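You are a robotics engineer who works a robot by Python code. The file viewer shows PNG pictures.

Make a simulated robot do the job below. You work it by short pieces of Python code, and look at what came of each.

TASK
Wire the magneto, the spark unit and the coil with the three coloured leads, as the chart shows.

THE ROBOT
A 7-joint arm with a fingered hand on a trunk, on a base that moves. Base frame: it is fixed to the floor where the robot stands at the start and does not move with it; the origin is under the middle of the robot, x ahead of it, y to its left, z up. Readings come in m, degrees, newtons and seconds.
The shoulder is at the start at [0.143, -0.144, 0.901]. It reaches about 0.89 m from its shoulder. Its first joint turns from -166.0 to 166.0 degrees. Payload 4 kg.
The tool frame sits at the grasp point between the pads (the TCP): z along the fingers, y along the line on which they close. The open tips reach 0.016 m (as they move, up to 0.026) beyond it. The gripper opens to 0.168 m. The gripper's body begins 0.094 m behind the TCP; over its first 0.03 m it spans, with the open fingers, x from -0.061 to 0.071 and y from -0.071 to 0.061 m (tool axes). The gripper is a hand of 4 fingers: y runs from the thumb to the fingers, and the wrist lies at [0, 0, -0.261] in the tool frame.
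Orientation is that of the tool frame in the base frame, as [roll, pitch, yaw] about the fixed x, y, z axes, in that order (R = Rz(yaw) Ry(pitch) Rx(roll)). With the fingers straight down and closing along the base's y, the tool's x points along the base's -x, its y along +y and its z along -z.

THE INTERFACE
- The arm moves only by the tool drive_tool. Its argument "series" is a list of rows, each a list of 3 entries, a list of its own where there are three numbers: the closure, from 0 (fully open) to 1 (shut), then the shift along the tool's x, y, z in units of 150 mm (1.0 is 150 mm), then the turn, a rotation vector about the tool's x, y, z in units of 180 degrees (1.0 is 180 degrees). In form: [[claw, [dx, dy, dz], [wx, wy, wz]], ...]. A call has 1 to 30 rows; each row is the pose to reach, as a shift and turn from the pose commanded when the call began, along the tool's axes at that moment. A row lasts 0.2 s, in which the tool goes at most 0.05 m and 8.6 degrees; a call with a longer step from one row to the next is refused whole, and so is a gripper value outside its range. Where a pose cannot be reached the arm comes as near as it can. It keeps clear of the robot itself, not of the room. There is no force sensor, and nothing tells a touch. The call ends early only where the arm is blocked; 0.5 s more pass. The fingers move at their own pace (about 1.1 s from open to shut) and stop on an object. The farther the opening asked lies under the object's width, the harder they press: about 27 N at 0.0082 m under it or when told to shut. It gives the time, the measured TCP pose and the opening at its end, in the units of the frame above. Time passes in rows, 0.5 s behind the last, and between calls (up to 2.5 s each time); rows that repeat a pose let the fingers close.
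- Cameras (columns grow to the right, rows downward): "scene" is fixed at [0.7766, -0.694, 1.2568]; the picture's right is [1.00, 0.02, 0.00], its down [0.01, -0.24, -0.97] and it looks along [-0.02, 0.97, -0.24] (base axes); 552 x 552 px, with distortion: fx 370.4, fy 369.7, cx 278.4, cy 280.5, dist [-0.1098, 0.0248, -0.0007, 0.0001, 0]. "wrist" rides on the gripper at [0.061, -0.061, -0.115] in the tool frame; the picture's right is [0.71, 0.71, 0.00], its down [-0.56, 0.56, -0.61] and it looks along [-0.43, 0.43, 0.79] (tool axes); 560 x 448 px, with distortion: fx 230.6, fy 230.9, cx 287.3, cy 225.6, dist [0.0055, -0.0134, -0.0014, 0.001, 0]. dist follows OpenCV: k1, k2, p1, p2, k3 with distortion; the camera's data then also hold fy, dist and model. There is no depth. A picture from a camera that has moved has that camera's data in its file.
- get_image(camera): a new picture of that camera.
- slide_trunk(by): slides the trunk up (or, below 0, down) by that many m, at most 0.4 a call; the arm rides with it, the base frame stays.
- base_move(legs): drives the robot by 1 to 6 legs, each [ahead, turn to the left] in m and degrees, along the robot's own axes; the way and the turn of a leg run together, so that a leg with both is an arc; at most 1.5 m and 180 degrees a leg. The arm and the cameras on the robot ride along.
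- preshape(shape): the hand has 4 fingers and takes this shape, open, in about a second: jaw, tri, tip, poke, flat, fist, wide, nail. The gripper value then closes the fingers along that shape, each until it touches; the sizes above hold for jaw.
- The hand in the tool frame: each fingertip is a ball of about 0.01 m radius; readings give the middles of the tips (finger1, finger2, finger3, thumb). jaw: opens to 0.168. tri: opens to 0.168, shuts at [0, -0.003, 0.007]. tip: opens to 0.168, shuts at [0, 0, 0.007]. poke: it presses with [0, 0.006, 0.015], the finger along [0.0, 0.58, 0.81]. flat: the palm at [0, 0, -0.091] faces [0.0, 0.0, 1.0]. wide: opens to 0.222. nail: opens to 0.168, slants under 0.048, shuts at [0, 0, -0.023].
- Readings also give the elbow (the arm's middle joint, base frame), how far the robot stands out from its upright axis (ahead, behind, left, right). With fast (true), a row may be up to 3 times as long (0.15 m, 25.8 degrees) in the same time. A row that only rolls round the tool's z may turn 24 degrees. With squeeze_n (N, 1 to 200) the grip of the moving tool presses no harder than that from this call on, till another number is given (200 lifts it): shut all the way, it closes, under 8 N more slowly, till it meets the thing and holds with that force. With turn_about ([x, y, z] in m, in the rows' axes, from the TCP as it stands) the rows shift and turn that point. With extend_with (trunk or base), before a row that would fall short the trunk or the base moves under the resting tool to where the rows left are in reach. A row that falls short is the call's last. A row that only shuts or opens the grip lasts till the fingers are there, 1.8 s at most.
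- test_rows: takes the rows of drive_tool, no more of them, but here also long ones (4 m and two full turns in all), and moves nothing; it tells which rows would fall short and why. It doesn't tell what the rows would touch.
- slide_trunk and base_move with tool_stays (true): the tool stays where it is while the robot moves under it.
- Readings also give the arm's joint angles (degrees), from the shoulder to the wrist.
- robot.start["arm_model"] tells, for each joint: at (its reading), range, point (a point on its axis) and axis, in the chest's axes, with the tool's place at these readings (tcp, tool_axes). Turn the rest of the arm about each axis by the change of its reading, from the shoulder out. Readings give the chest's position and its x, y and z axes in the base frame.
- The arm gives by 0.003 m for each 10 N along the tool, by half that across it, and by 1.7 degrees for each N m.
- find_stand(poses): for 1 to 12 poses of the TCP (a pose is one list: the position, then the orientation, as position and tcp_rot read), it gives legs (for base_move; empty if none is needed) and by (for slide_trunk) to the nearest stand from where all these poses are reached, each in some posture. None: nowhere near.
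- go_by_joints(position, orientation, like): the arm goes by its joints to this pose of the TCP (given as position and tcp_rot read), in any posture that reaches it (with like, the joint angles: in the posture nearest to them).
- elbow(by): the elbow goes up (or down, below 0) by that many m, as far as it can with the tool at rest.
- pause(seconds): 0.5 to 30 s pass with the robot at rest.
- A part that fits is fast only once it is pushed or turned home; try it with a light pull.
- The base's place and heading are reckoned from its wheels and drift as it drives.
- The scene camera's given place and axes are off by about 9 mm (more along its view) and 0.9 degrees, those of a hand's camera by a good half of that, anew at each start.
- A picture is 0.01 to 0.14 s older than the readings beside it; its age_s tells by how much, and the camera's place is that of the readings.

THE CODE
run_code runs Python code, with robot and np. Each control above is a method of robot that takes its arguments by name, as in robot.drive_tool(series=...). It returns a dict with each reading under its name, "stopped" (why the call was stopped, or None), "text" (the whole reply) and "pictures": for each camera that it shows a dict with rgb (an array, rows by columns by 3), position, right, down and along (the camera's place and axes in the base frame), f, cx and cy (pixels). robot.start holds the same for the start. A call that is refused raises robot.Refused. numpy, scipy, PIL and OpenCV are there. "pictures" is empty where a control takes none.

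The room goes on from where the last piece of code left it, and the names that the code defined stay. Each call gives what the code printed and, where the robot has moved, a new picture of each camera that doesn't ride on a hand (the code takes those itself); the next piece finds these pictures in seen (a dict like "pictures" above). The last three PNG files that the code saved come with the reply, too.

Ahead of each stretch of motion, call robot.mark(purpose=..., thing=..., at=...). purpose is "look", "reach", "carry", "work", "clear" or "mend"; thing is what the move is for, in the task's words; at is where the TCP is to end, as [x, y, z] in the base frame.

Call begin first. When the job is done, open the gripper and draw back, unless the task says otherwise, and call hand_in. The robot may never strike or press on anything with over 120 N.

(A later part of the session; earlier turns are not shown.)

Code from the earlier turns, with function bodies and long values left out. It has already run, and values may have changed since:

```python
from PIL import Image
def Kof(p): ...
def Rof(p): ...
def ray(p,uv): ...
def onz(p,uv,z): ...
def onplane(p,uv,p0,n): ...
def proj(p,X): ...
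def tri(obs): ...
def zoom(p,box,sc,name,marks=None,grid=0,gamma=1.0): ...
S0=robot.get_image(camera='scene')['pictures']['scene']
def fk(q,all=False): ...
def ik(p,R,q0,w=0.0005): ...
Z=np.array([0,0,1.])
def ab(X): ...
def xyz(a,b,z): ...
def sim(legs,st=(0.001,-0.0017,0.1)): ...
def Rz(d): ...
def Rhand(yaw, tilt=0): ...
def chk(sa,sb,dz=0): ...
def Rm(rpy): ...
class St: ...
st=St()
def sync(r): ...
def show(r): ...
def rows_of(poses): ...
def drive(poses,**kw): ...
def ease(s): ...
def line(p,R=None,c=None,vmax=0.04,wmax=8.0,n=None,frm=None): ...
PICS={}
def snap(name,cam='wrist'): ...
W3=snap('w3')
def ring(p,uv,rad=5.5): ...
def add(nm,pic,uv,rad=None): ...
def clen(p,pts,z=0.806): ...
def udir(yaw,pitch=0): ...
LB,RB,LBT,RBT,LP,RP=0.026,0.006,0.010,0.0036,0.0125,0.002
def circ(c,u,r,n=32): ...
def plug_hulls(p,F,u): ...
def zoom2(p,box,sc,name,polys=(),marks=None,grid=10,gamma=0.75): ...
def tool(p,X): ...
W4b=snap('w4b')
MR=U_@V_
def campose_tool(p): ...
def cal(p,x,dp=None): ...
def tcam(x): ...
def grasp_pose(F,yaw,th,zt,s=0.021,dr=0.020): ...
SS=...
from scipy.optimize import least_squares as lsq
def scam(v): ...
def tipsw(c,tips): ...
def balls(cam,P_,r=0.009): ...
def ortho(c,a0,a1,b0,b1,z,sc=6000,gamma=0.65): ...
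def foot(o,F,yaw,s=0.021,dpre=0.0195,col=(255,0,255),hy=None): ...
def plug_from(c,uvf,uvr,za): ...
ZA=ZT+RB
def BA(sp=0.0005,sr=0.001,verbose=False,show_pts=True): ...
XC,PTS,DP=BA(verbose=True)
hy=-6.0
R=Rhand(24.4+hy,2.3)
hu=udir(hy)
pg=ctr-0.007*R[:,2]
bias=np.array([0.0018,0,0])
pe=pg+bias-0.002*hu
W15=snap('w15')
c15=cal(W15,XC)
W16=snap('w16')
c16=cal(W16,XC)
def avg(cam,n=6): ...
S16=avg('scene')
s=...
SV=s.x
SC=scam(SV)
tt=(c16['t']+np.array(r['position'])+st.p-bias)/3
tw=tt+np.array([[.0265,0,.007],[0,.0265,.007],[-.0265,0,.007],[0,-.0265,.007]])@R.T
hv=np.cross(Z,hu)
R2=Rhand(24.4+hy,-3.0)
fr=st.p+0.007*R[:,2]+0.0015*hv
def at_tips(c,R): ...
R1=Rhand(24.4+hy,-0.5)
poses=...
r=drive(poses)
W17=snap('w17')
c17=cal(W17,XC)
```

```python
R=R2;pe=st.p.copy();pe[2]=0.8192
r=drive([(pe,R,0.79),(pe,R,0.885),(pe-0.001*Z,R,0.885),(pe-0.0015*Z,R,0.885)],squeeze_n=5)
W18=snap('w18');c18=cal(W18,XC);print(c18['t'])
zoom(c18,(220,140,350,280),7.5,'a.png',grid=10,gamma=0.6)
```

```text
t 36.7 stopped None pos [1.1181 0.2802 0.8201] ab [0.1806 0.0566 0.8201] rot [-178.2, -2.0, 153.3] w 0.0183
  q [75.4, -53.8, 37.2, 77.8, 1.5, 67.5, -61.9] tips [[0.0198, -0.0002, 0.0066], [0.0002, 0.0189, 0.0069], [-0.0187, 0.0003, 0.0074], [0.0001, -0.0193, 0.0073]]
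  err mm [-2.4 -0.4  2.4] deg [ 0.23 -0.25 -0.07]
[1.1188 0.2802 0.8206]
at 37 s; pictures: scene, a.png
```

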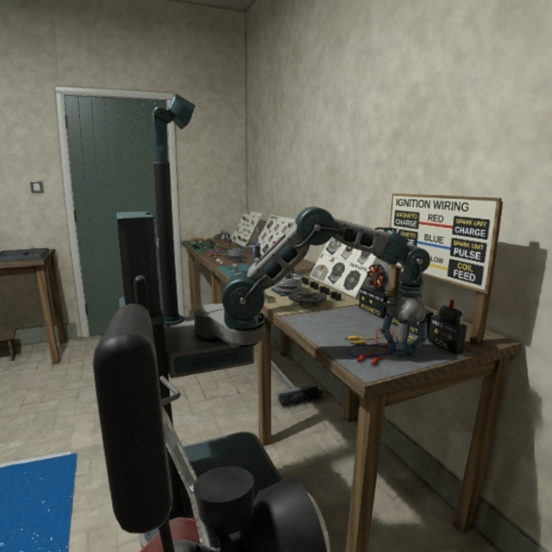

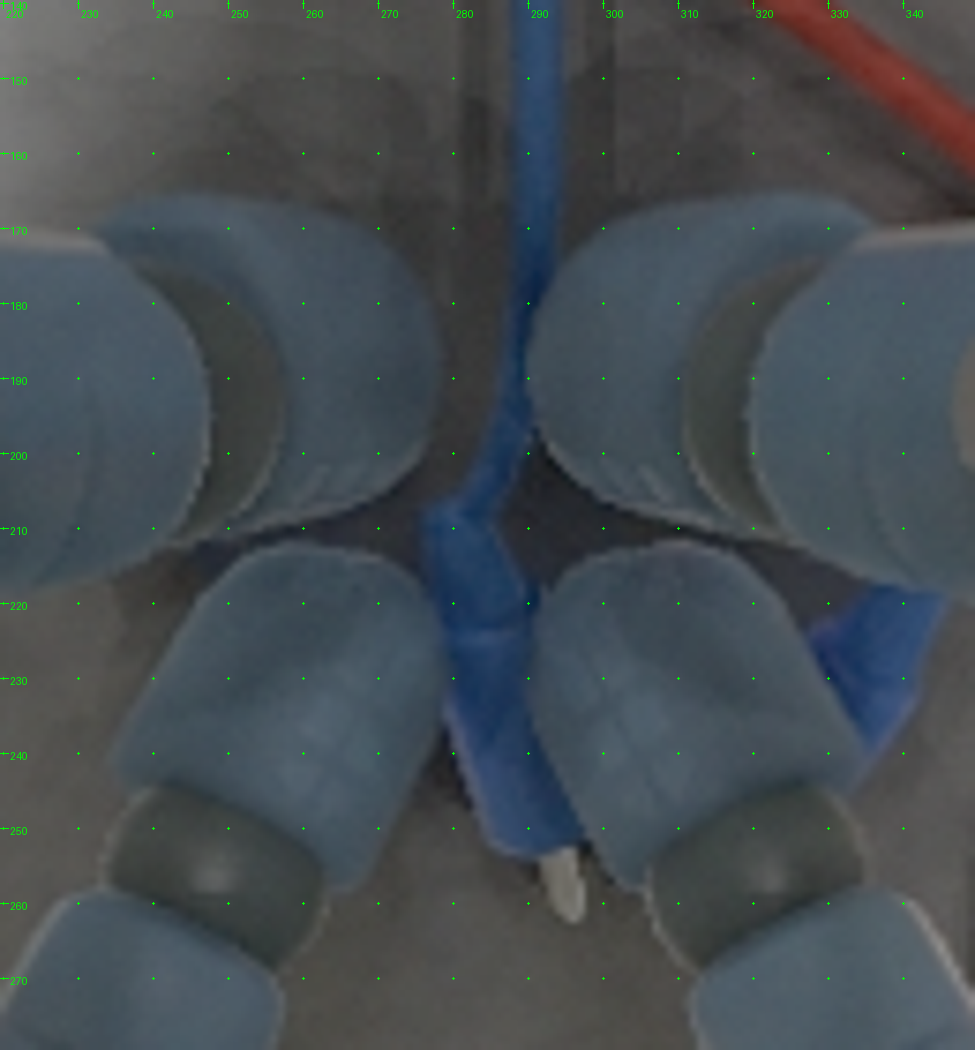

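```python
r=drive([(st.p,R,0.91),(st.p,R,0.91)])
W19=snap('w19');c19=cal(W19,XC);print(c19['t'])
zoom(c19,(220,140,350,280),7.5,'a.png',grid=10,gamma=0.6)
```

```text
t 37.5 stopped None pos [1.1195 0.2805 0.8204] ab [0.182  0.0563 0.8204] rot [-178.1, -1.9, 153.2] w 0.0172
  q [75.4, -53.9, 37.2, 77.8, 1.7, 67.4, -62.0] tips [[0.0132, 0.0001, 0.0044], [-0.0001, 0.0172, 0.0062], [-0.017, -0.0005, 0.006], [0.0, -0.0124, 0.0041]]
  err mm [-1.  -0.1  2.7] deg [ 0.1  -0.3  -0.17]
[1.1178 0.2818 0.8213]
at 38 s; pictures: scene, a.png
```

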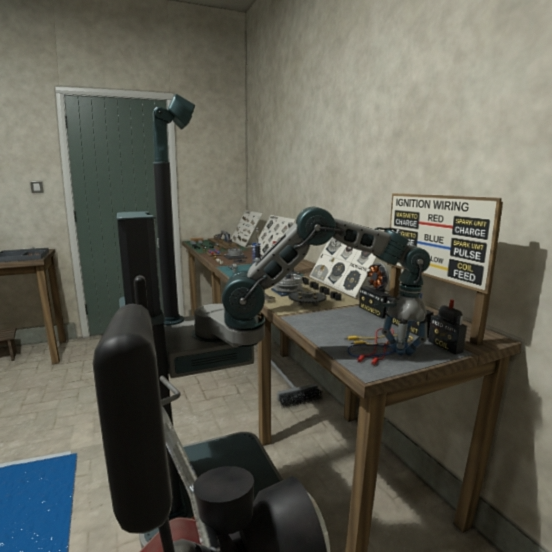

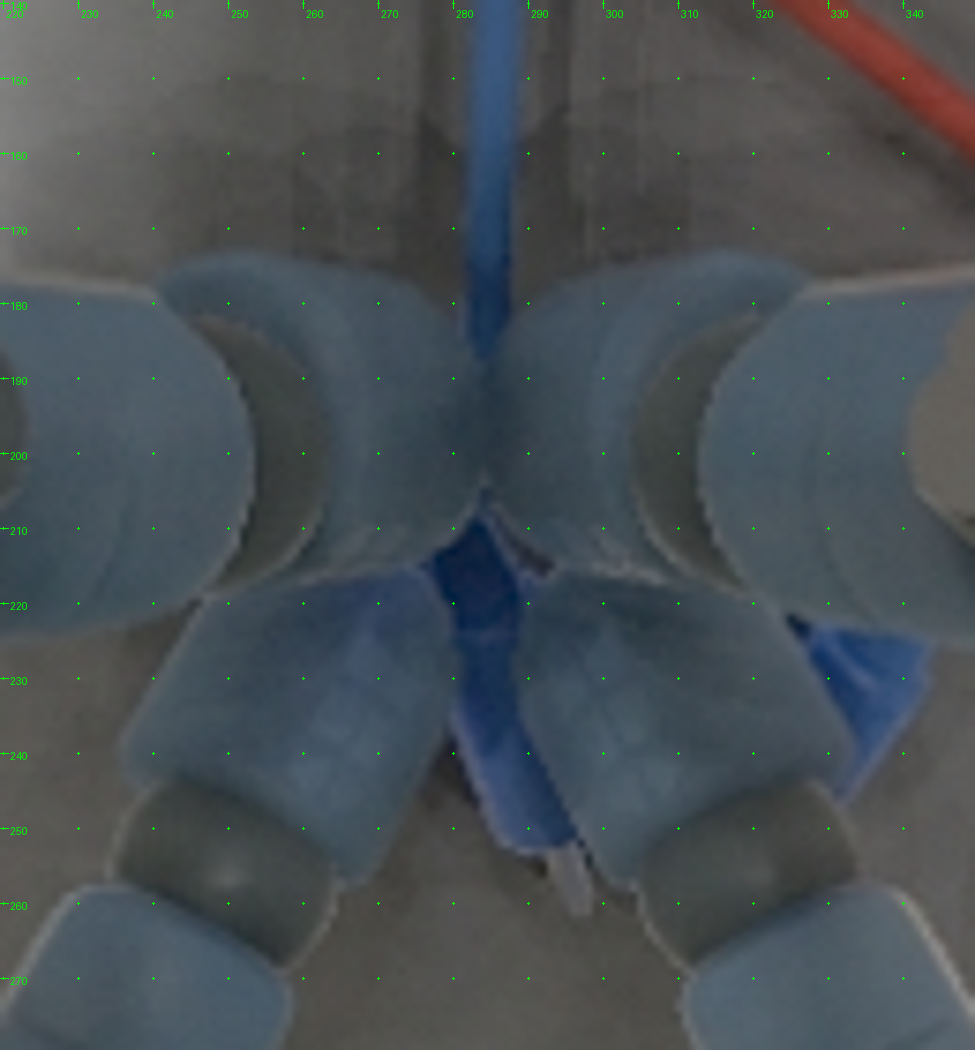

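```python
robot.mark(purpose='carry',thing='blue lead, first plug to spark unit PULSE',at=xyz(0.28,0.275,0.858).tolist())
p0=st.p.copy()
r=drive([(p0+0.004*Z,R,0.91),(p0+0.008*Z,R,0.91),(p0+0.013*Z,R,0.91)])
W20=snap('w20');c20=cal(W20,XC);print(c20['t'])
zoom(c20,(220,140,350,280),7.5,'a.png',grid=10,gamma=0.6)
```

```text
t 38.6 stopped None pos [1.1186 0.2801 0.8294] ab [0.181  0.0563 0.8294] rot [-178.0, -2.1, 153.2] w 0.0158
  q [74.8, -53.1, 36.4, 77.0, 1.9, 69.3, -62.3] tips [[0.0158, 0.0, 0.007], [-0.0001, 0.0186, 0.0072], [-0.0177, 0.0005, 0.0066], [-0.0006, -0.0176, 0.0062]]
  err mm [-1.9 -0.5 -1.3] deg [ 0.1  -0.07 -0.17]
[1.1201 0.28   0.8296]
at 39 s; pictures: scene, a.png
```

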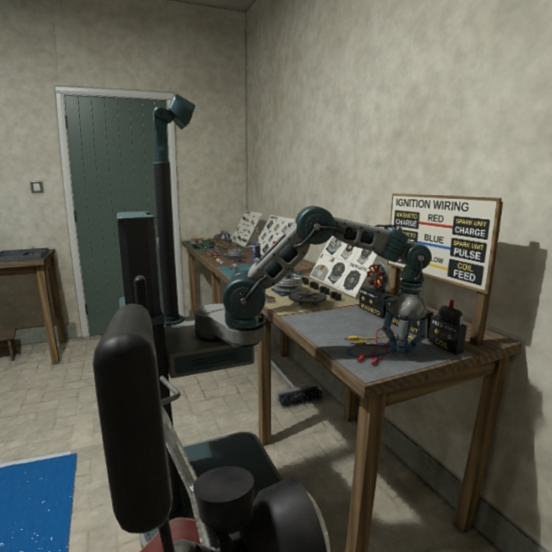

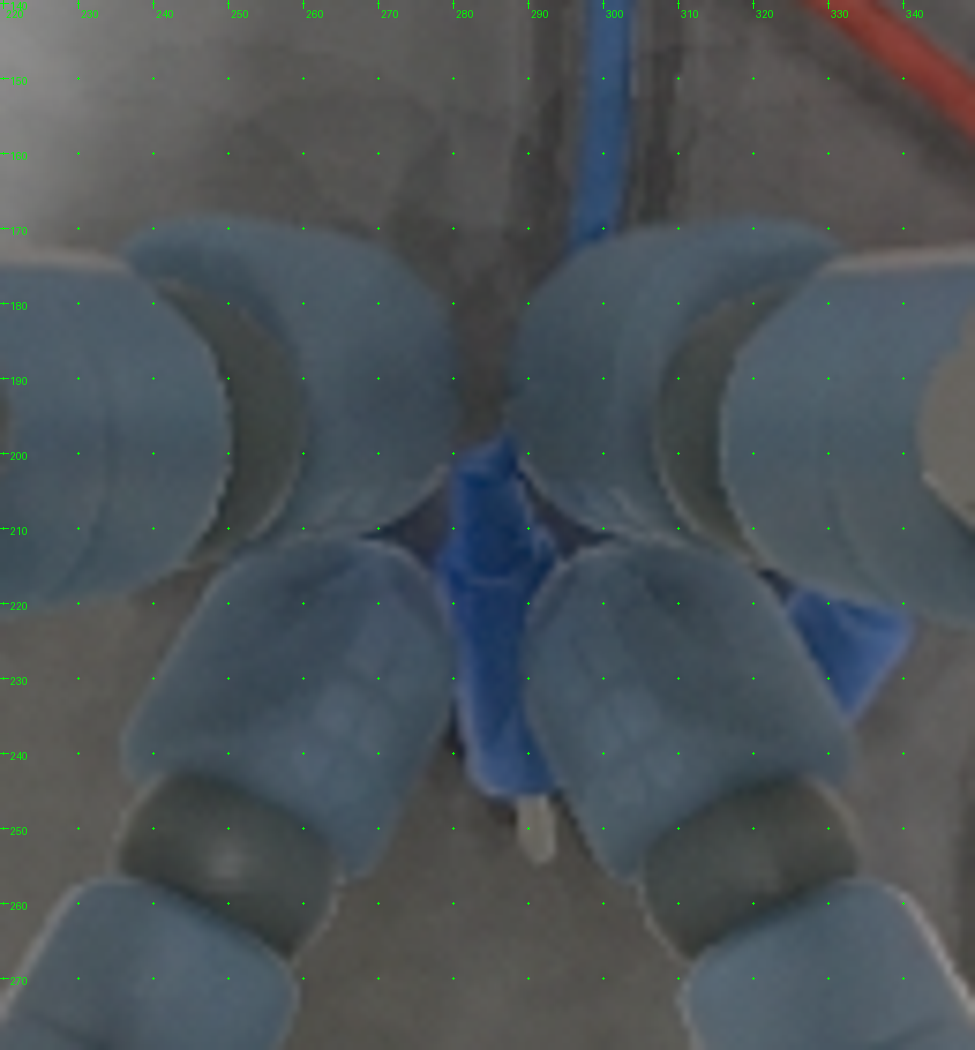

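```python
S20=avg('scene');PICS['s20']=S20
def darkdot(p,uv,rad):
    a=p['rgb'].astype(float).mean(2);yy,xx=np.mgrid[:a.shape[0],:a.shape[1]];u,v=uv
    for it in range(5):
        m=np.hypot(xx-u,yy-v)<rad;lo=a[m].min();hi=np.percentile(a[m],75);w=np.clip(hi-a,0,None)**2*m
        u,v=(w*xx).sum()/w.sum(),(w*yy).sum()/w.sum()
    return np.array([u,v])
H={}
for k,a,b in (('s5',(374.3,325),(414.6,333.3)),('s16',(380.3,332),(423.8,338)),('s14',(382.7,329.3),(423.2,335))):
    H[k]=[darkdot(PICS[k],a,2.2),darkdot(PICS[k],b,2.2)];print(k,H[k])
zoom(PICS['s16'],(372,322,432,362),16,'a.png',marks=H['s16'],grid=5,gamma=0.6)
zoom(PICS['s5'],(366,318,426,358),16,'b.png',marks=H['s5'],grid=5,gamma=0.6)
im=Image.new('RGB',(1200,900))
for i,k in enumerate(('w5','w16','w14')):
    for j,box in enumerate(((180,295,220,335),(350,295,390,335),(365,150,415,200))):
        zoom(PICS[k],box,300/(box[2]-box[0]),'t.png',grid=10,gamma=0.6);im.paste(Image.open('t.png'),(j*310,i*300))
im.save('c.png')
```

```text
s5 [array([374.8468, 324.7607]), array([414.5683, 333.4893])]
s16 [array([380.5697, 331.7646]), array([423.7721, 337.9447])]
s14 [array([383.0286, 329.1813]), array([423.099 , 335.0285])]
at 39 s; pictures: b.png, t.png, c.png
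```

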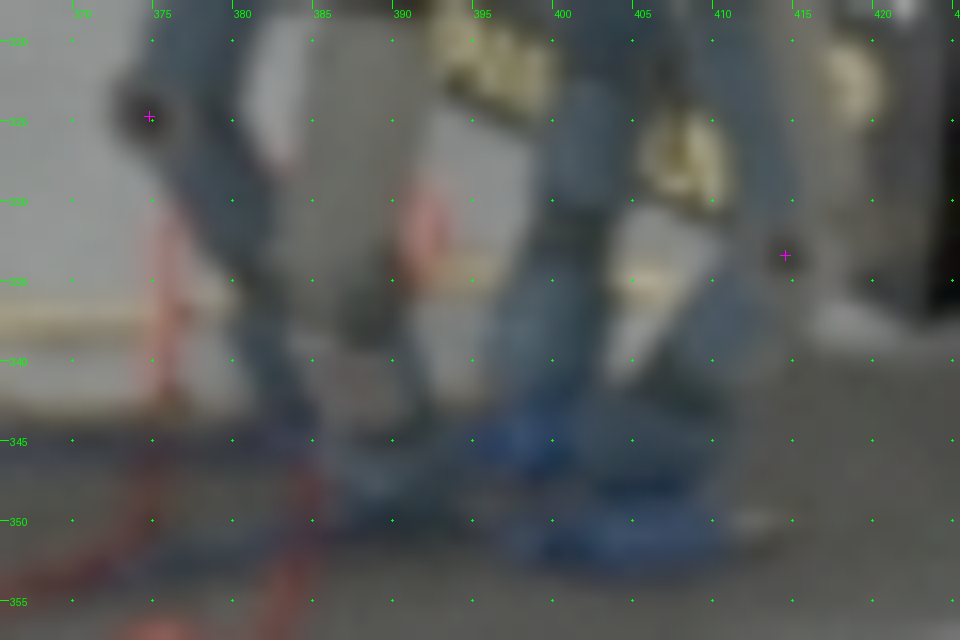

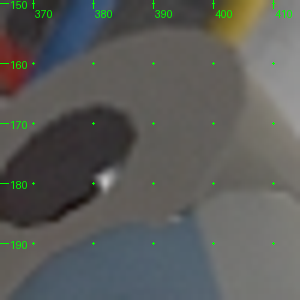

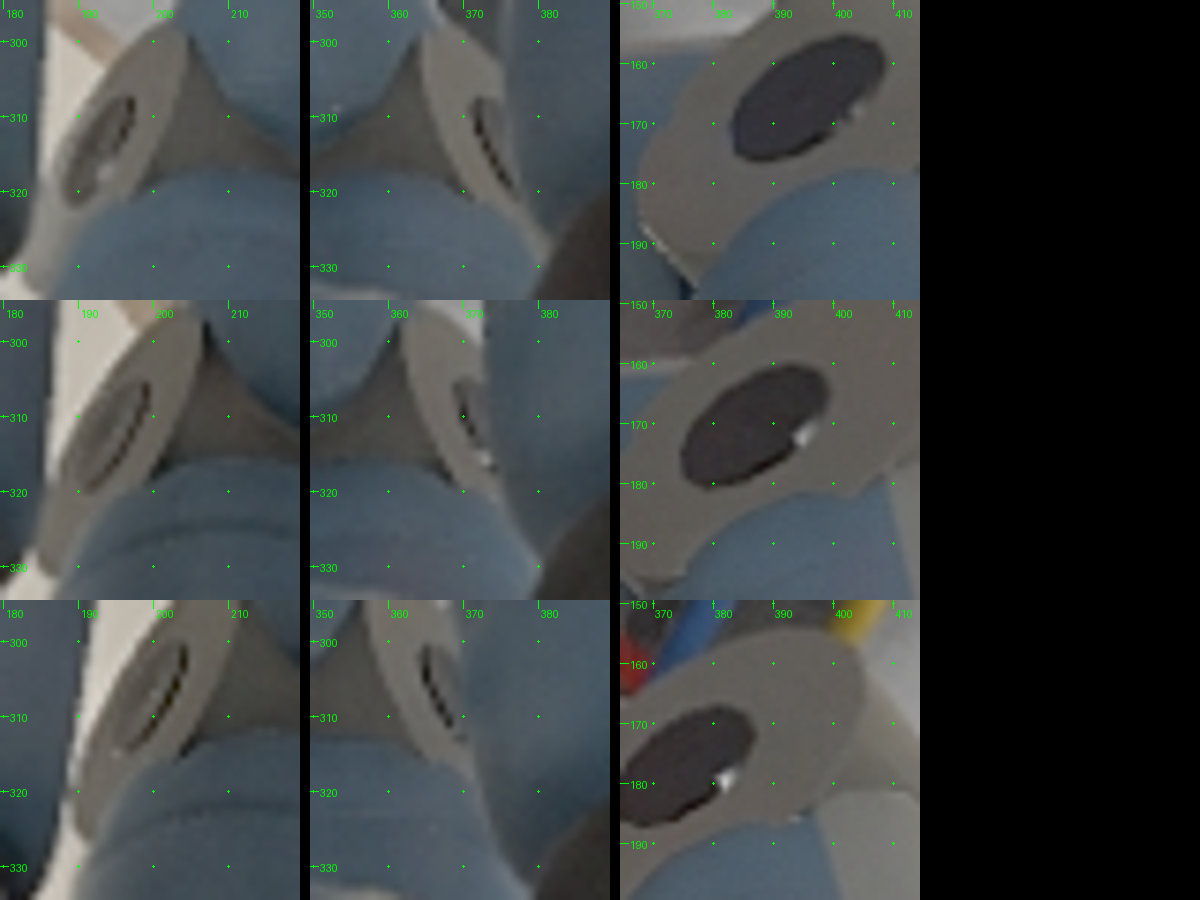

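```python
HW={'5':[(192.8,314.5),(395.7,165.7)],'16':[(195,312.6),(387,170.6)],'14':[(199.6,307.5),(375,177.3)]}
for back in (-0.004,0,0.004,0.008):
    x=XC.copy();x[:3]+=back*MR[:,2];c=tcam(x);out=[]
    for k in HW:
        s=lsq(lambda v:(proj(c,[[-v[0],-v[2],v[1]],[v[0],-v[2],v[1]]])-np.array(HW[k])).ravel(),[0.06,-0.04,0.011],x_scale=0.001);rk,zk,w=s.x
        cc=cal(PICS['w'+k],XC);t=(cc['t']+PICS['w'+k]['tcp'])/2
        q=proj(SC,t+np.array([[rk,-w,zk],[-rk,-w,zk]])@cc['Rtc'].T);o=np.array(H['s'+k])
        print(back,k,s.x,'sep pred',np.round(q[1]-q[0],2),'obs',np.round(o[1]-o[0],2),'mid off',np.round(o.mean(0)-q.mean(0),2))
c0=cal(W3,XC,DP['w3'])
for nm,uv,su in (('y1',(293.5,172),(352,337.3)),('y2',(263.8,173.5),(357,342)),('r1',(176,153.5),(360.5,357.5)),('r2',(164.6,176.8),(374,360.5))):
    print(nm,proj(SC,onz(c0,uv,ZA))[0],su)
zoom(S0,(340,328,420,368),14,'a.png',marks=[proj(SC,onz(c0,uv,ZA))[0] for uv in ((293.5,172),(263.8,173.5),(176,153.5),(164.6,176.8),(217,244),(242,246))],grid=5)
```

```text
-0.004 5 [ 0.0661 -0.044   0.0108] sep pred [42.57  9.21] obs [39.72  8.73] mid off [-1.33 -0.32]
-0.004 16 [ 0.0631 -0.0441  0.0112] sep pred [45.45  6.78] obs [43.2   6.18] mid off [-1.35  0.  ]
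-0.004 14 [ 0.0587 -0.0428  0.0112] sep pred [42.35  6.14] obs [40.07  5.85] mid off [-1.17 -0.06]
0 5 [ 0.0643 -0.0429  0.0104] sep pred [41.37  8.97] obs [39.72  8.73] mid off [-1.33 -0.61]
0 16 [ 0.0613 -0.043   0.0108] sep pred [44.17  6.6 ] obs [43.2   6.18] mid off [-1.32 -0.3 ]
0 14 [ 0.057  -0.0418  0.0108] sep pred [41.16  5.98] obs [40.07  5.85] mid off [-1.15 -0.35]
0.004 5 [ 0.0625 -0.0419  0.01  ] sep pred [40.17  8.73] obs [39.72  8.73] mid off [-1.33 -0.9 ]
0.004 16 [ 0.0596 -0.0419  0.0104] sep pred [42.89  6.42] obs [43.2   6.18] mid off [-1.29 -0.6 ]
0.004 14 [ 0.0554 -0.0407  0.0104] sep pred [39.97  5.82] obs [40.07  5.85] mid off [-1.12 -0.64]
0.008 5 [ 0.0606 -0.0408  0.0096] sep pred [38.98  8.49] obs [39.72  8.73] mid off [-1.33 -1.19]
0.008 16 [ 0.0578 -0.0409  0.0101] sep pred [41.61  6.24] obs [43.2   6.18] mid off [-1.26 -0.9 ]
0.008 14 [ 0.0538 -0.0397  0.01  ] sep pred [38.77  5.66] obs [40.07  5.85] mid off [-1.1  -0.93]
y1 [351.5385 337.2986] (352, 337.3)
y2 [356.3251 342.1122] (357, 342)
r1 [360.3068 357.8318] (360.5, 357.5)
r2 [374.1552 360.9047] (374, 360.5)
at 39 s; pictures: a.png
```

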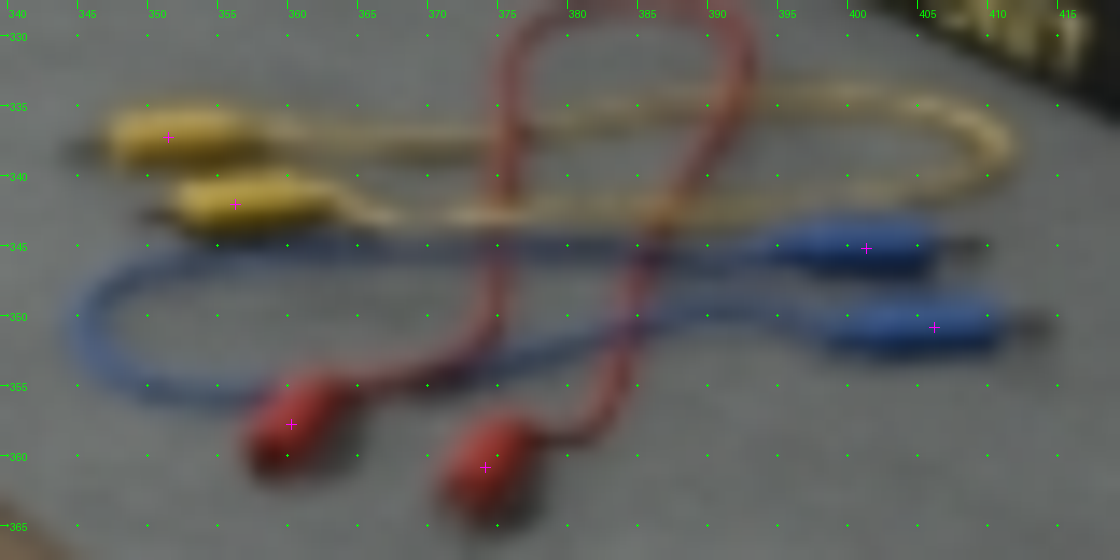

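```python
ZT=0.8015;ZA=ZT+RB
XC,PTS,DP=BA()
s=lsq(lambda v:np.r_[np.concatenate([(proj(scam(v),PTS[k])[0]-SS[k])/0.2 for k in SS]),v[:3]/0.015,v[3:]/0.02],np.zeros(6),x_scale=0.01);SV=s.x;SC=scam(SV)
def calc(p,t=None,R=None):
    # camera with the tool pose averaged from camera pose, reading and (if given) a third estimate
    t0,R0=campose_tool(p);tt=(t0+p['tcp'])/2 if t is None else t
    return cal(p,XC,np.r_[tt-t0,0,0,0])
def rel(c,F,yaw):
    ct=c['t']+0.007*c['Rtc'][:,2];e=c['Rtc']@np.array([-1,1,0])/np.sqrt(2);e[2]=0;e/=np.linalg.norm(e)
    print('  front ahead of centre',round((F-ct)@e,4),'lateral',round((F-0.013*udir(yaw)-ct)@np.cross(Z,e),4),'h',round(ct[2]-F[2],4),'rel yaw',round(yaw-(np.degrees(np.arctan2(e[1],e[0]))-24.4),1))
for k,a,b in (('w17',(289.7,253.5),(284.3,224.7)),('w20',(287.5,246),(284.8,217.3))):
    c=calc(PICS[k]);F_,y_=plug_from(c,a,b,ZA);rel(c,F_,y_)
Fb2,yb2=F_,y_
o=ortho(calc(W17),0.13,0.25,0.01,0.13,ZA-0.003,sc=8000);foot(o,Fb2,yb2,s=0.013,dpre=0.0182,hy=-6);foot(o,Fb2,yb2,s=0.013,dpre=0.0125,hy=-6,col=(0,255,255));o[0].save('b.png')
```

```text
cost 27.00148186567087 49 cam mm [-0.9094  3.642   1.1667] deg [-0.1252 -0.0281 -0.0555] sd [0.7408 0.8734 0.9915] [0.1789 0.1102 0.1978]
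plane [ 0.3178 -0.002   0.8467] [0.0014 0.0055 0.0012]
  w2 [0.2  0.23 0.22] [ 0.01 -0.03  0.02]
  w3 [-0.24 -0.31 -0.43] [-0.02  0.03 -0.  ]
  w4b [ 0.33  0.66 -0.02] [ 0. -0. -0.]
  w5 [-0.29 -0.58  0.32] [ 0.02 -0.   -0.  ]
  m1 [0.3174 0.4386 0.8467]
  m2 [0.3175 0.3907 0.8467]
  m3 [0.3175 0.3426 0.8467]
  s1 [0.3177 0.2751 0.8468]
  s4 [0.3179 0.1367 0.8466]
  s2 [0.3178 0.2285 0.8466]
  s3 [0.3179 0.1829 0.8467]
  c1 [0.3181 0.061  0.8467]
  c2 [0.3183 0.0109 0.8467]
  y1end [0.1274 0.1947 0.808 ]
  y2end [0.1206 0.1568 0.807 ]
  r2end [0.0868 0.0492 0.8073]
  b1end [0.1886 0.0946 0.8074]
F [0.2173 0.0565 0.8075] yaw 2.2 len 25.9
  front ahead of centre 0.0359 lateral 0.0017 h 0.0058 rel yaw 8.3
F [0.2175 0.0542 0.8075] yaw -2.0 len 25.9
  front ahead of centre 0.0362 lateral 0.0011 h 0.015 rel yaw 4.2
at 39 s; pictures: b.png
```

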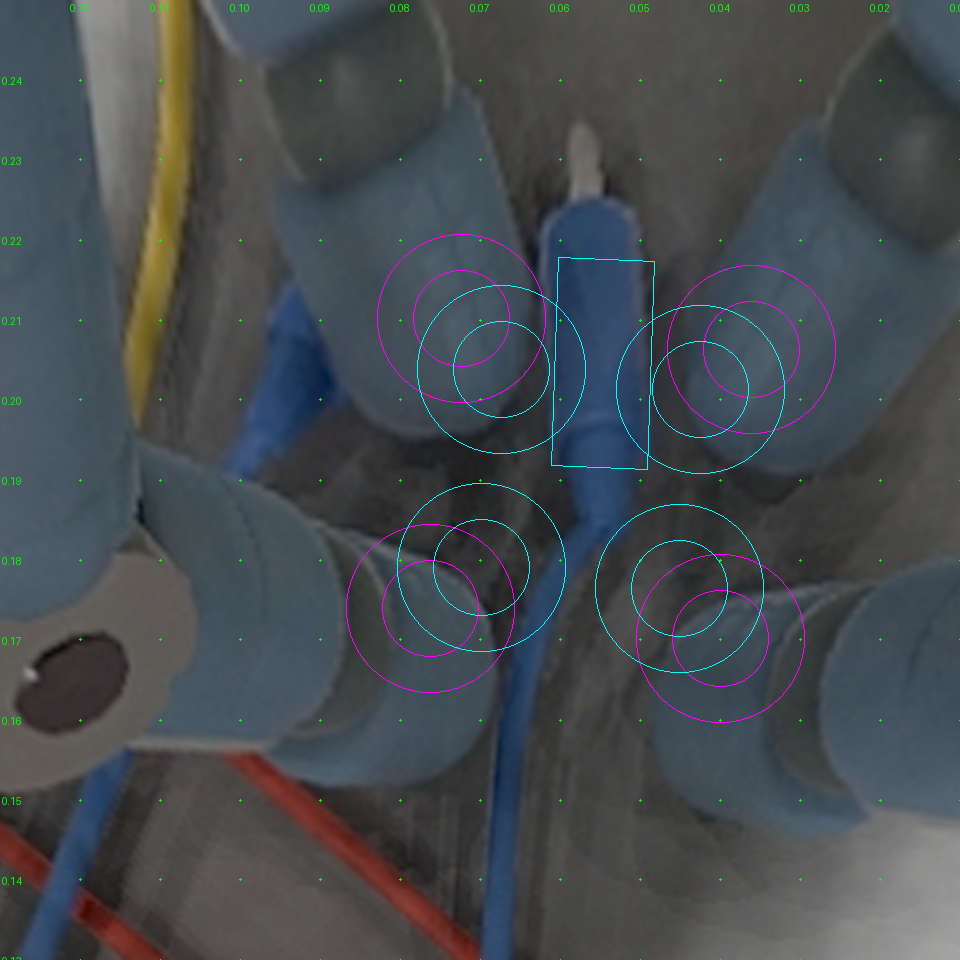

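```python
robot.mark(purpose='mend',thing='blue lead, first plug',at=(st.p+0.009*hu-0.011*Z).tolist())
p0=st.p.copy();hy=-4.0;R=Rhand(24.4+hy,-1.5);hu=udir(hy);hv=np.cross(Z,hu)
pe=p0+0.009*hu+0.0008*hv;pe[2]=0.8188
r=drive([(p0,st.R,0.80),(pe-0.006*hu+0.007*Z,R,0.80),(pe-0.004*hu+0.003*Z,R,0.80),(pe+0.0025*Z,R,0.80),(pe,R,0.80),(pe,R,0.80),(pe,R,0.895)],squeeze_n=4)
W21=snap('w21');c21=cal(W21,XC);print(c21['t'])
zoom(c21,(220,140,350,280),7.5,'a.png',grid=10,gamma=0.6)
```

```text
t 41.4 stopped None pos [1.126  0.2839 0.8203] ab [0.1894 0.0567 0.8203] rot [-179.0, -1.1, 155.2] w 0.0197
  q [74.8, -53.3, 37.5, 77.3, 1.0, 66.5, -63.2] tips [[0.0155, -0.0003, 0.0043], [-0.0005, 0.017, 0.0048], [-0.0185, 0.0001, 0.007], [0.0001, -0.0153, 0.0054]]
  err mm [-2.6 -0.6  1.5] deg [ 0.07  0.01 -0.19]
[1.1262 0.2852 0.8207]
at 42 s; pictures: scene, a.png
```

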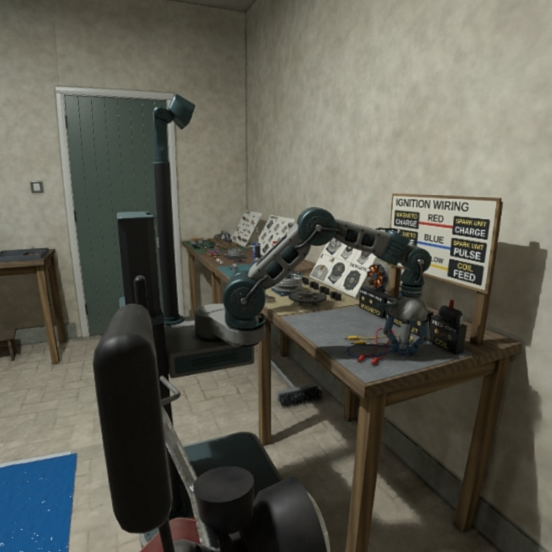

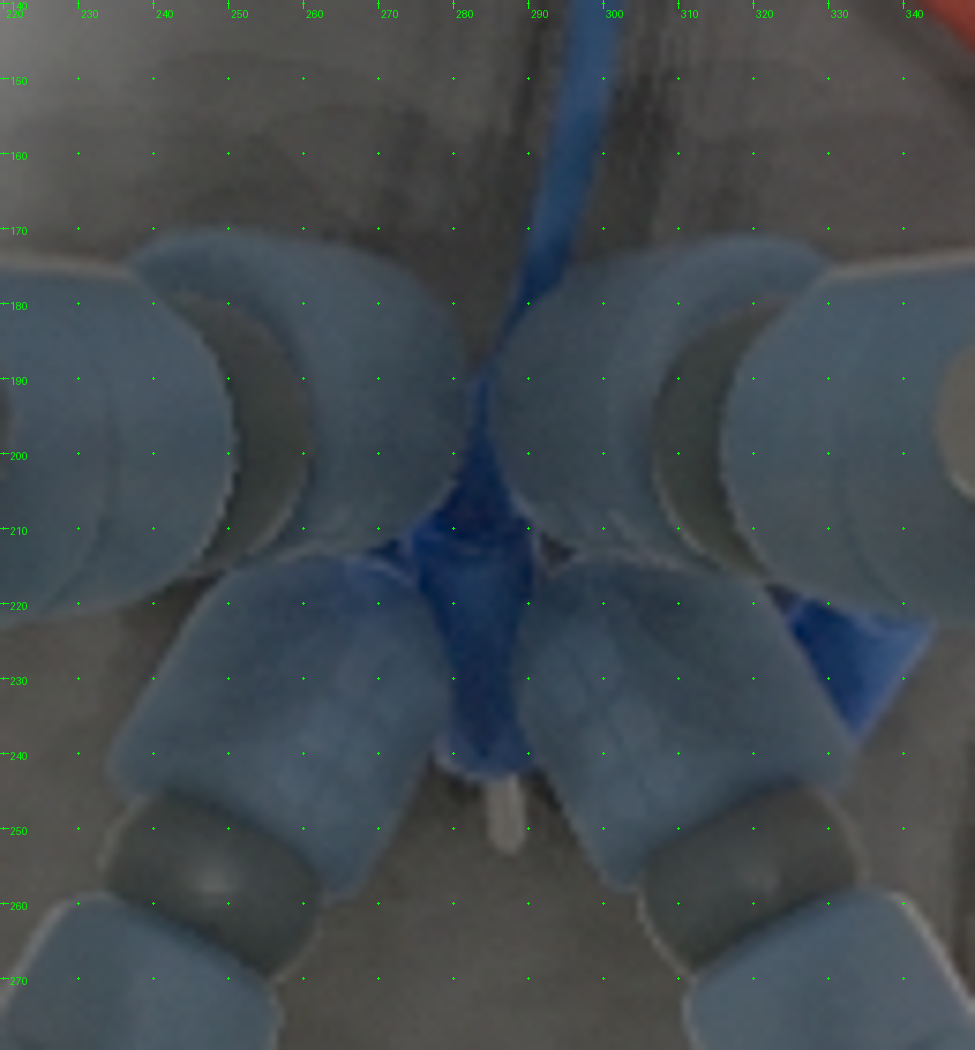

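```python
robot.mark(purpose='carry',thing='blue lead, first plug to spark unit PULSE',at=xyz(0.28,0.275,0.858).tolist())
p0=st.p.copy()
r=drive([(p0+0.004*Z,R,0.895),(p0+0.008*Z,R,0.895),(p0+0.012*Z,R,0.895)])
W22=snap('w22');c22=cal(W22,XC);print(c22['t'])
zoom(c22,(220,140,350,280),7.5,'a.png',grid=10,gamma=0.6)
```

```text
t 42.4 stopped None pos [1.1276 0.2833 0.8308] ab [0.1906 0.0555 0.8308] rot [-179.0, -1.1, 155.2] w 0.017
  q [74.4, -52.7, 36.5, 76.8, 1.0, 68.2, -63.3] tips [[0.0178, -0.0002, 0.0071], [0.0003, 0.0178, 0.0069], [-0.0183, 0.0002, 0.0065], [-0.0009, -0.0184, 0.0071]]
  err mm [-1.  -1.2  0. ] deg [ 0.07  0.01 -0.19]
[1.1271 0.2837 0.831 ]
at 42 s; pictures: scene, a.png
```

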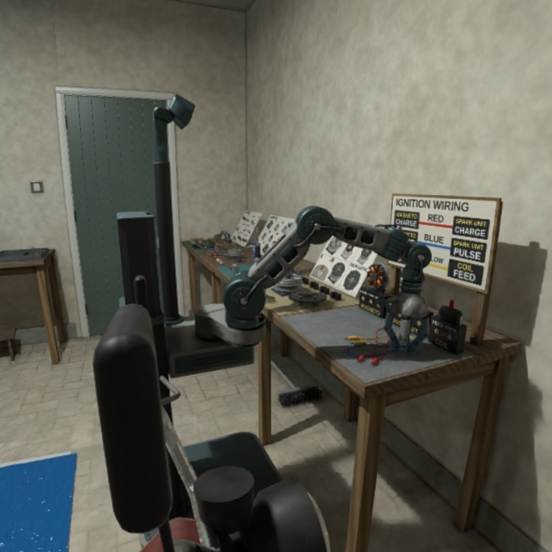

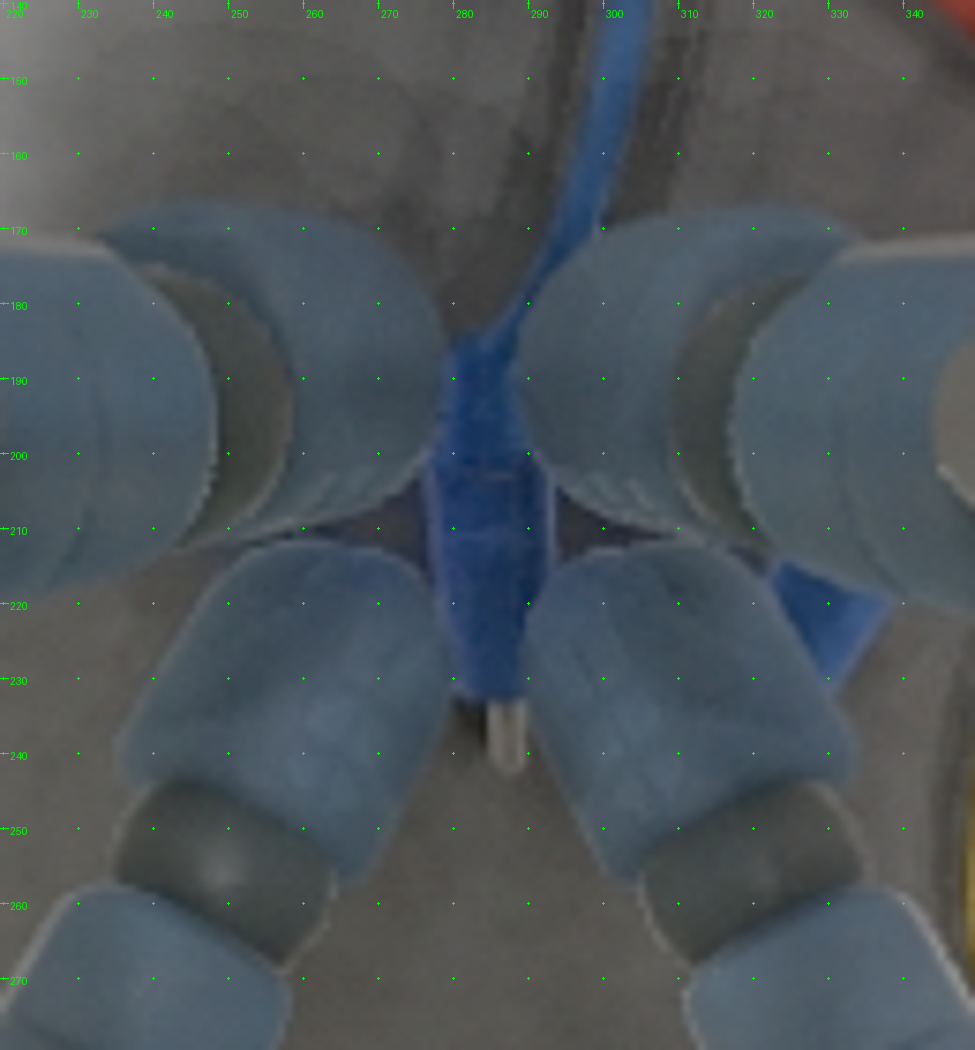

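```python
robot.mark(purpose='mend',thing='blue lead, first plug',at=xyz(0.17,0.07,0.89).tolist())
r=drive(line(xyz(0.17,0.07,0.89),Rhand(24.4+5,0),0.7))
r=robot.preshape(shape='nail');show(r);st.last=r;st.c=0;print(r['text'])
W23=snap('w23');zoom(W23,(0,0,560,448),2.2,'a.png',grid=40,gamma=0.8)
Sx=avg('scene');zoom(Sx,(335,250,465,370),8,'b.png',grid=10,gamma=0.65)
```

```text
t 43.5 stopped None pos [1.1006 0.2886 0.8916] ab [0.1682 0.0715 0.8916] rot [-180.0, 0.1, 164.0] w 0.0489
  q [78.6, -58.3, 27.9, 78.3, 0.4, 73.7, -70.3] tips [[0.035, 0.0002, 0.0065], [-0.0001, 0.0334, 0.0071], [-0.0348, 0.0003, 0.0071], [-0.0002, -0.0341, 0.0069]]
  err mm [-2.3  0.6  1.6] deg [-0.03 -0.1  -0.4 ]
t 44.4 stopped None pos [1.1008 0.2885 0.8914] ab [0.1683 0.0713 0.8914] rot [-180.0, 0.0, 163.9] w 0.1678
  q [78.5, -58.2, 28.0, 78.2, 0.3, 73.8, -70.2] tips [[0.1194, -0.0002, -0.008], [0.0009, 0.0927, 0.0075], [-0.1189, -0.0003, -0.0086], [0.0001, -0.0924, 0.0063]]
clock: 44.4
position: [1.1008, 0.2885, 0.8914]
tcp_rot: [-180.0, 0.0, 163.9]
width: 0.1678
shape: nail
fingertips: [[0.1194, -0.0002, -0.008], [0.0009, 0.0927, 0.0075], [-0.1189, -0.0003, -0.0086], [0.0001, -0.0924, 0.0063]]
joint angles: [78.5, -58.2, 28.0, 78.2, 0.3, 73.8, -70.2]
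elbow: [0.8196, 0.2717, 1.1962]
trunk travel left (down, up): [-0.465, 0.125]
robot x, y, heading: [0.5101, 0.3694, 24.4]
stands out: [0.613, 0.261, 0.267, 0.409]
chest position: [0.5103, 0.3678, 0.9808]
chest axes: [[0.9107, 0.413, 0.0], [-0.413, 0.9107, 0.0001], [0.0, -0.0001, 1.0]]
at 44 s; pictures: scene, a.png, b.png
```

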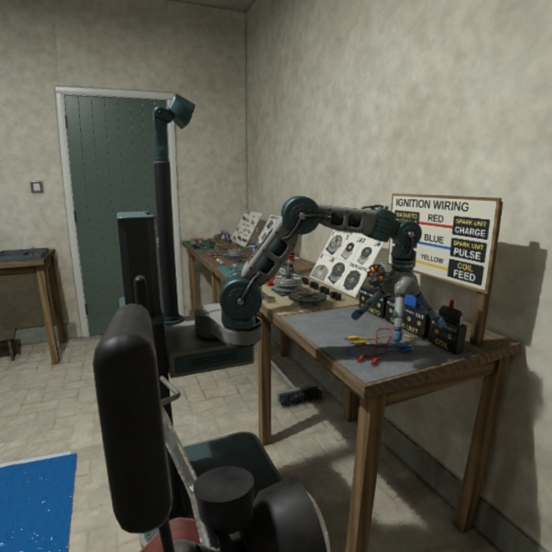

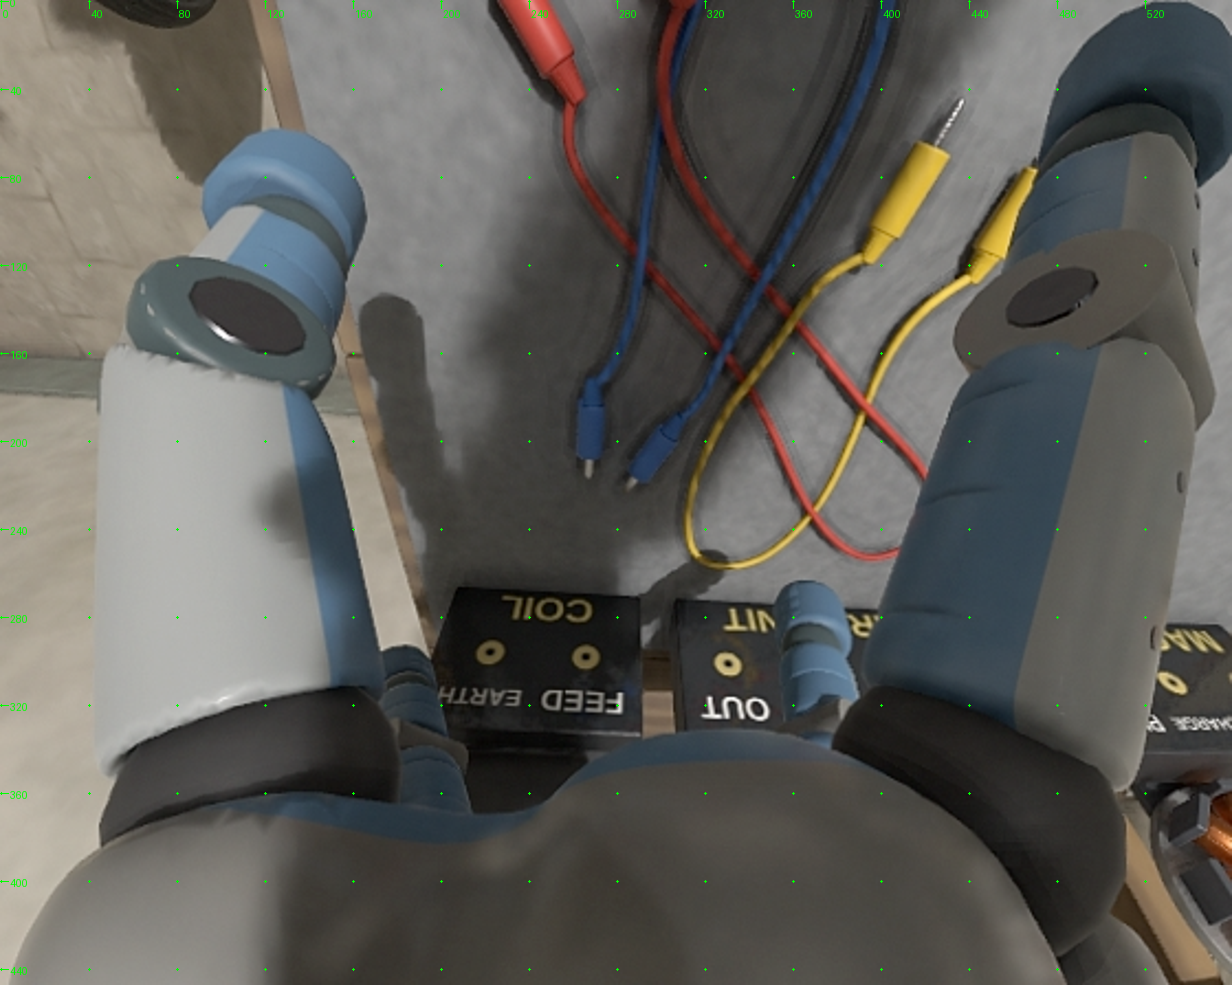

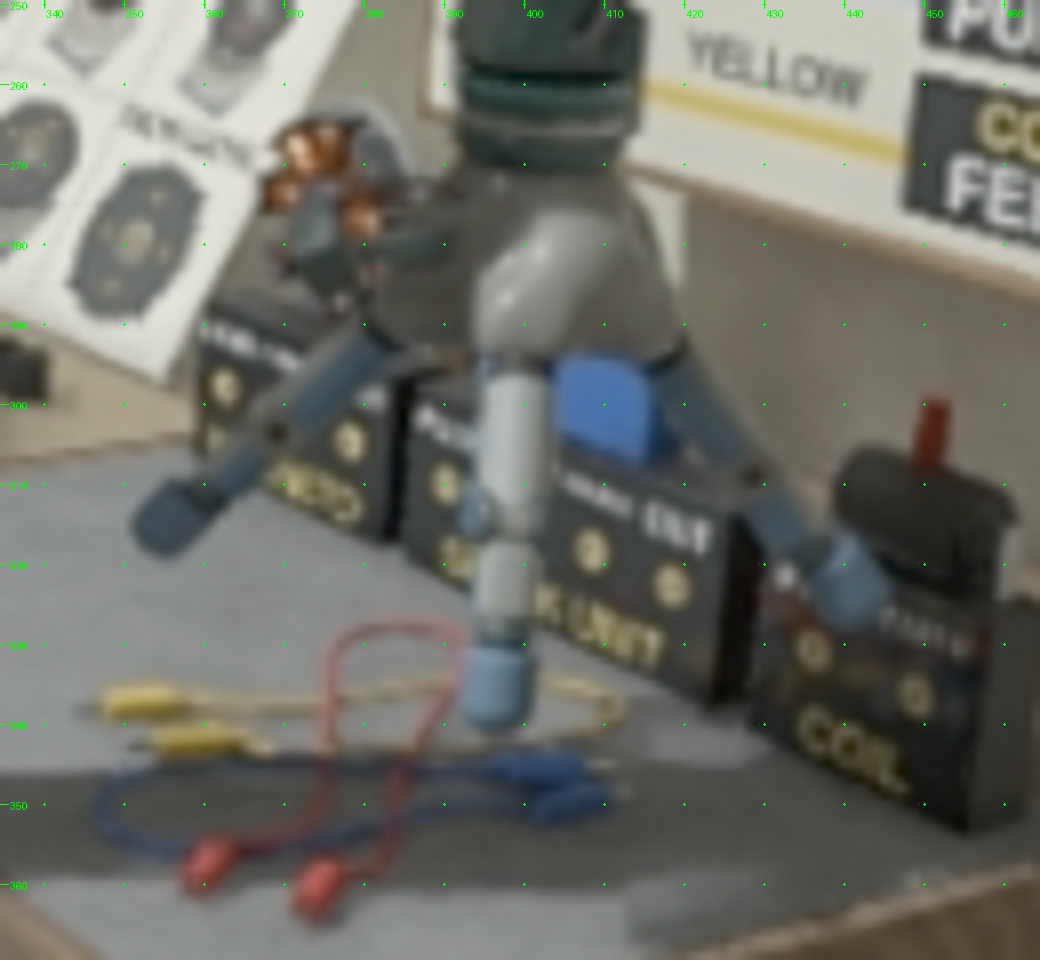

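```python
r=drive([(st.p,st.R,0.869)])
W24=snap('w24');zoom(W24,(0,0,560,448),2.2,'a.png',grid=40,gamma=0.8)
Sx=avg('scene');PICS['s24']=Sx;zoom(Sx,(335,250,465,370),8,'b.png',grid=10,gamma=0.65)
```

```text
t 47.3 stopped None pos [1.1007 0.2885 0.8914] ab [0.1682 0.0714 0.8914] rot [-180.0, 0.0, 163.9] w 0.0234
  q [78.5, -58.2, 28.0, 78.2, 0.3, 73.8, -70.2] tips [[0.124, -0.0001, -0.0129], [0.0004, 0.0218, -0.024], [-0.1243, -0.0002, -0.0132], [-0.0001, -0.0197, -0.0232]]
  err mm [-2.2  0.5  1.4] deg [-0.   0.  -0.5]
at 47 s; pictures: scene, a.png, b.png
```

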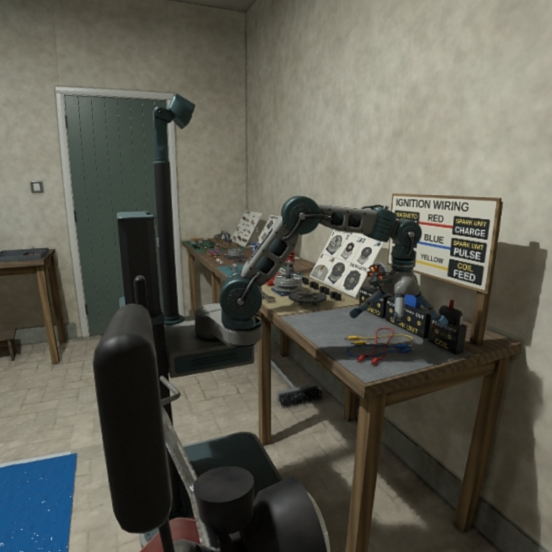

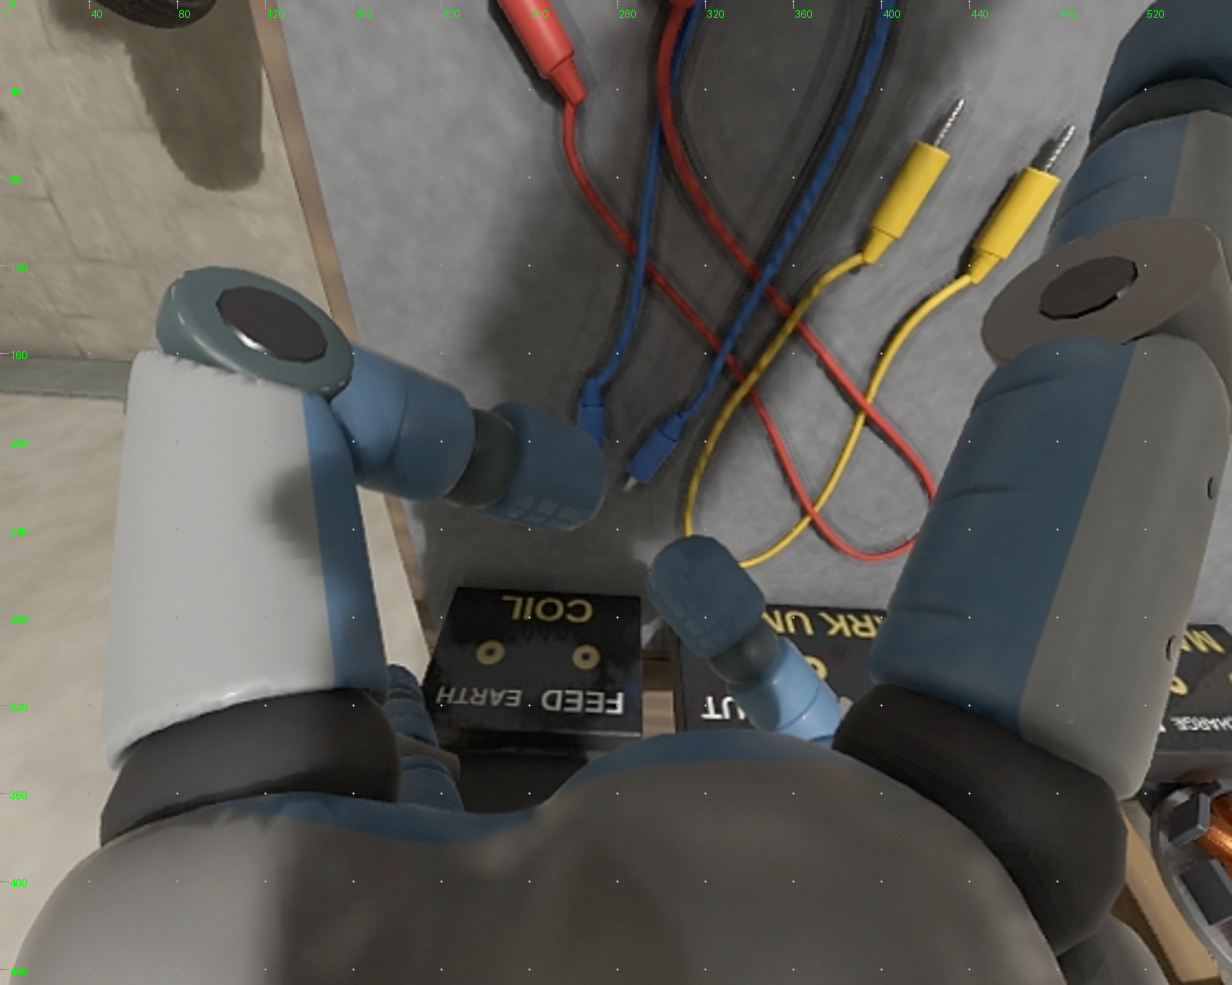

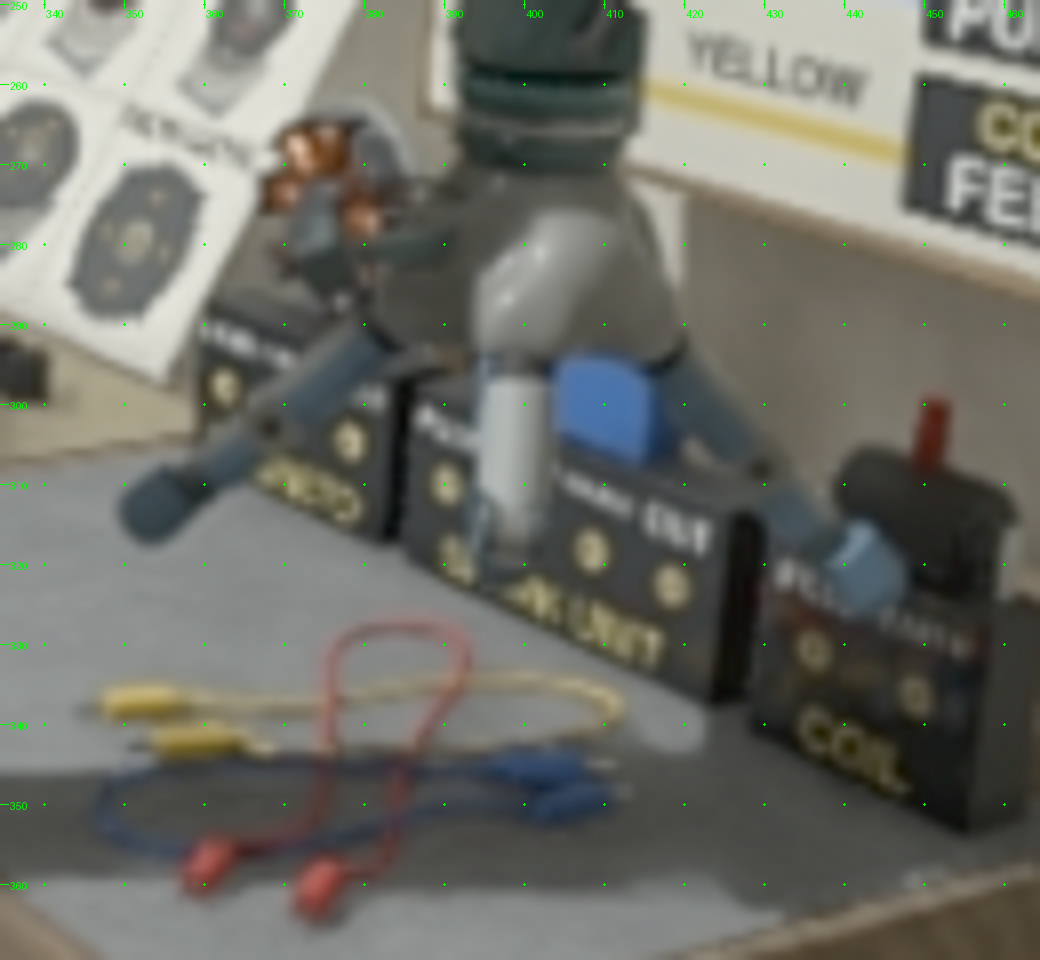

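```python
c23=calc(W23)
zoom(c23,(250,160,330,230),12,'a.png',grid=10,gamma=0.6)
for nm,uv in dict(c1=(266,298.5),c2=(222.5,296.5),s4=(331,301.5)).items(): print(nm,add(nm,'w23',uv,9),proj(c23,PTS[nm])[0])
o=ortho(c23,0.10,0.30,0.0,0.2,ZA-0.003,sc=5000);o[0].save('b.png')
zoom(S0,(355,255,500,360),8,'c.png',grid=10,gamma=0.6)
```

```text
c1 [265.8319 298.5528] [266.5892 298.6224]
c2 [222.4374 296.3641] [222.9993 296.5479]
s4 [330.4323 301.6747] [331.153  301.7074]
at 47 s; pictures: a.png, b.png, c.png
```

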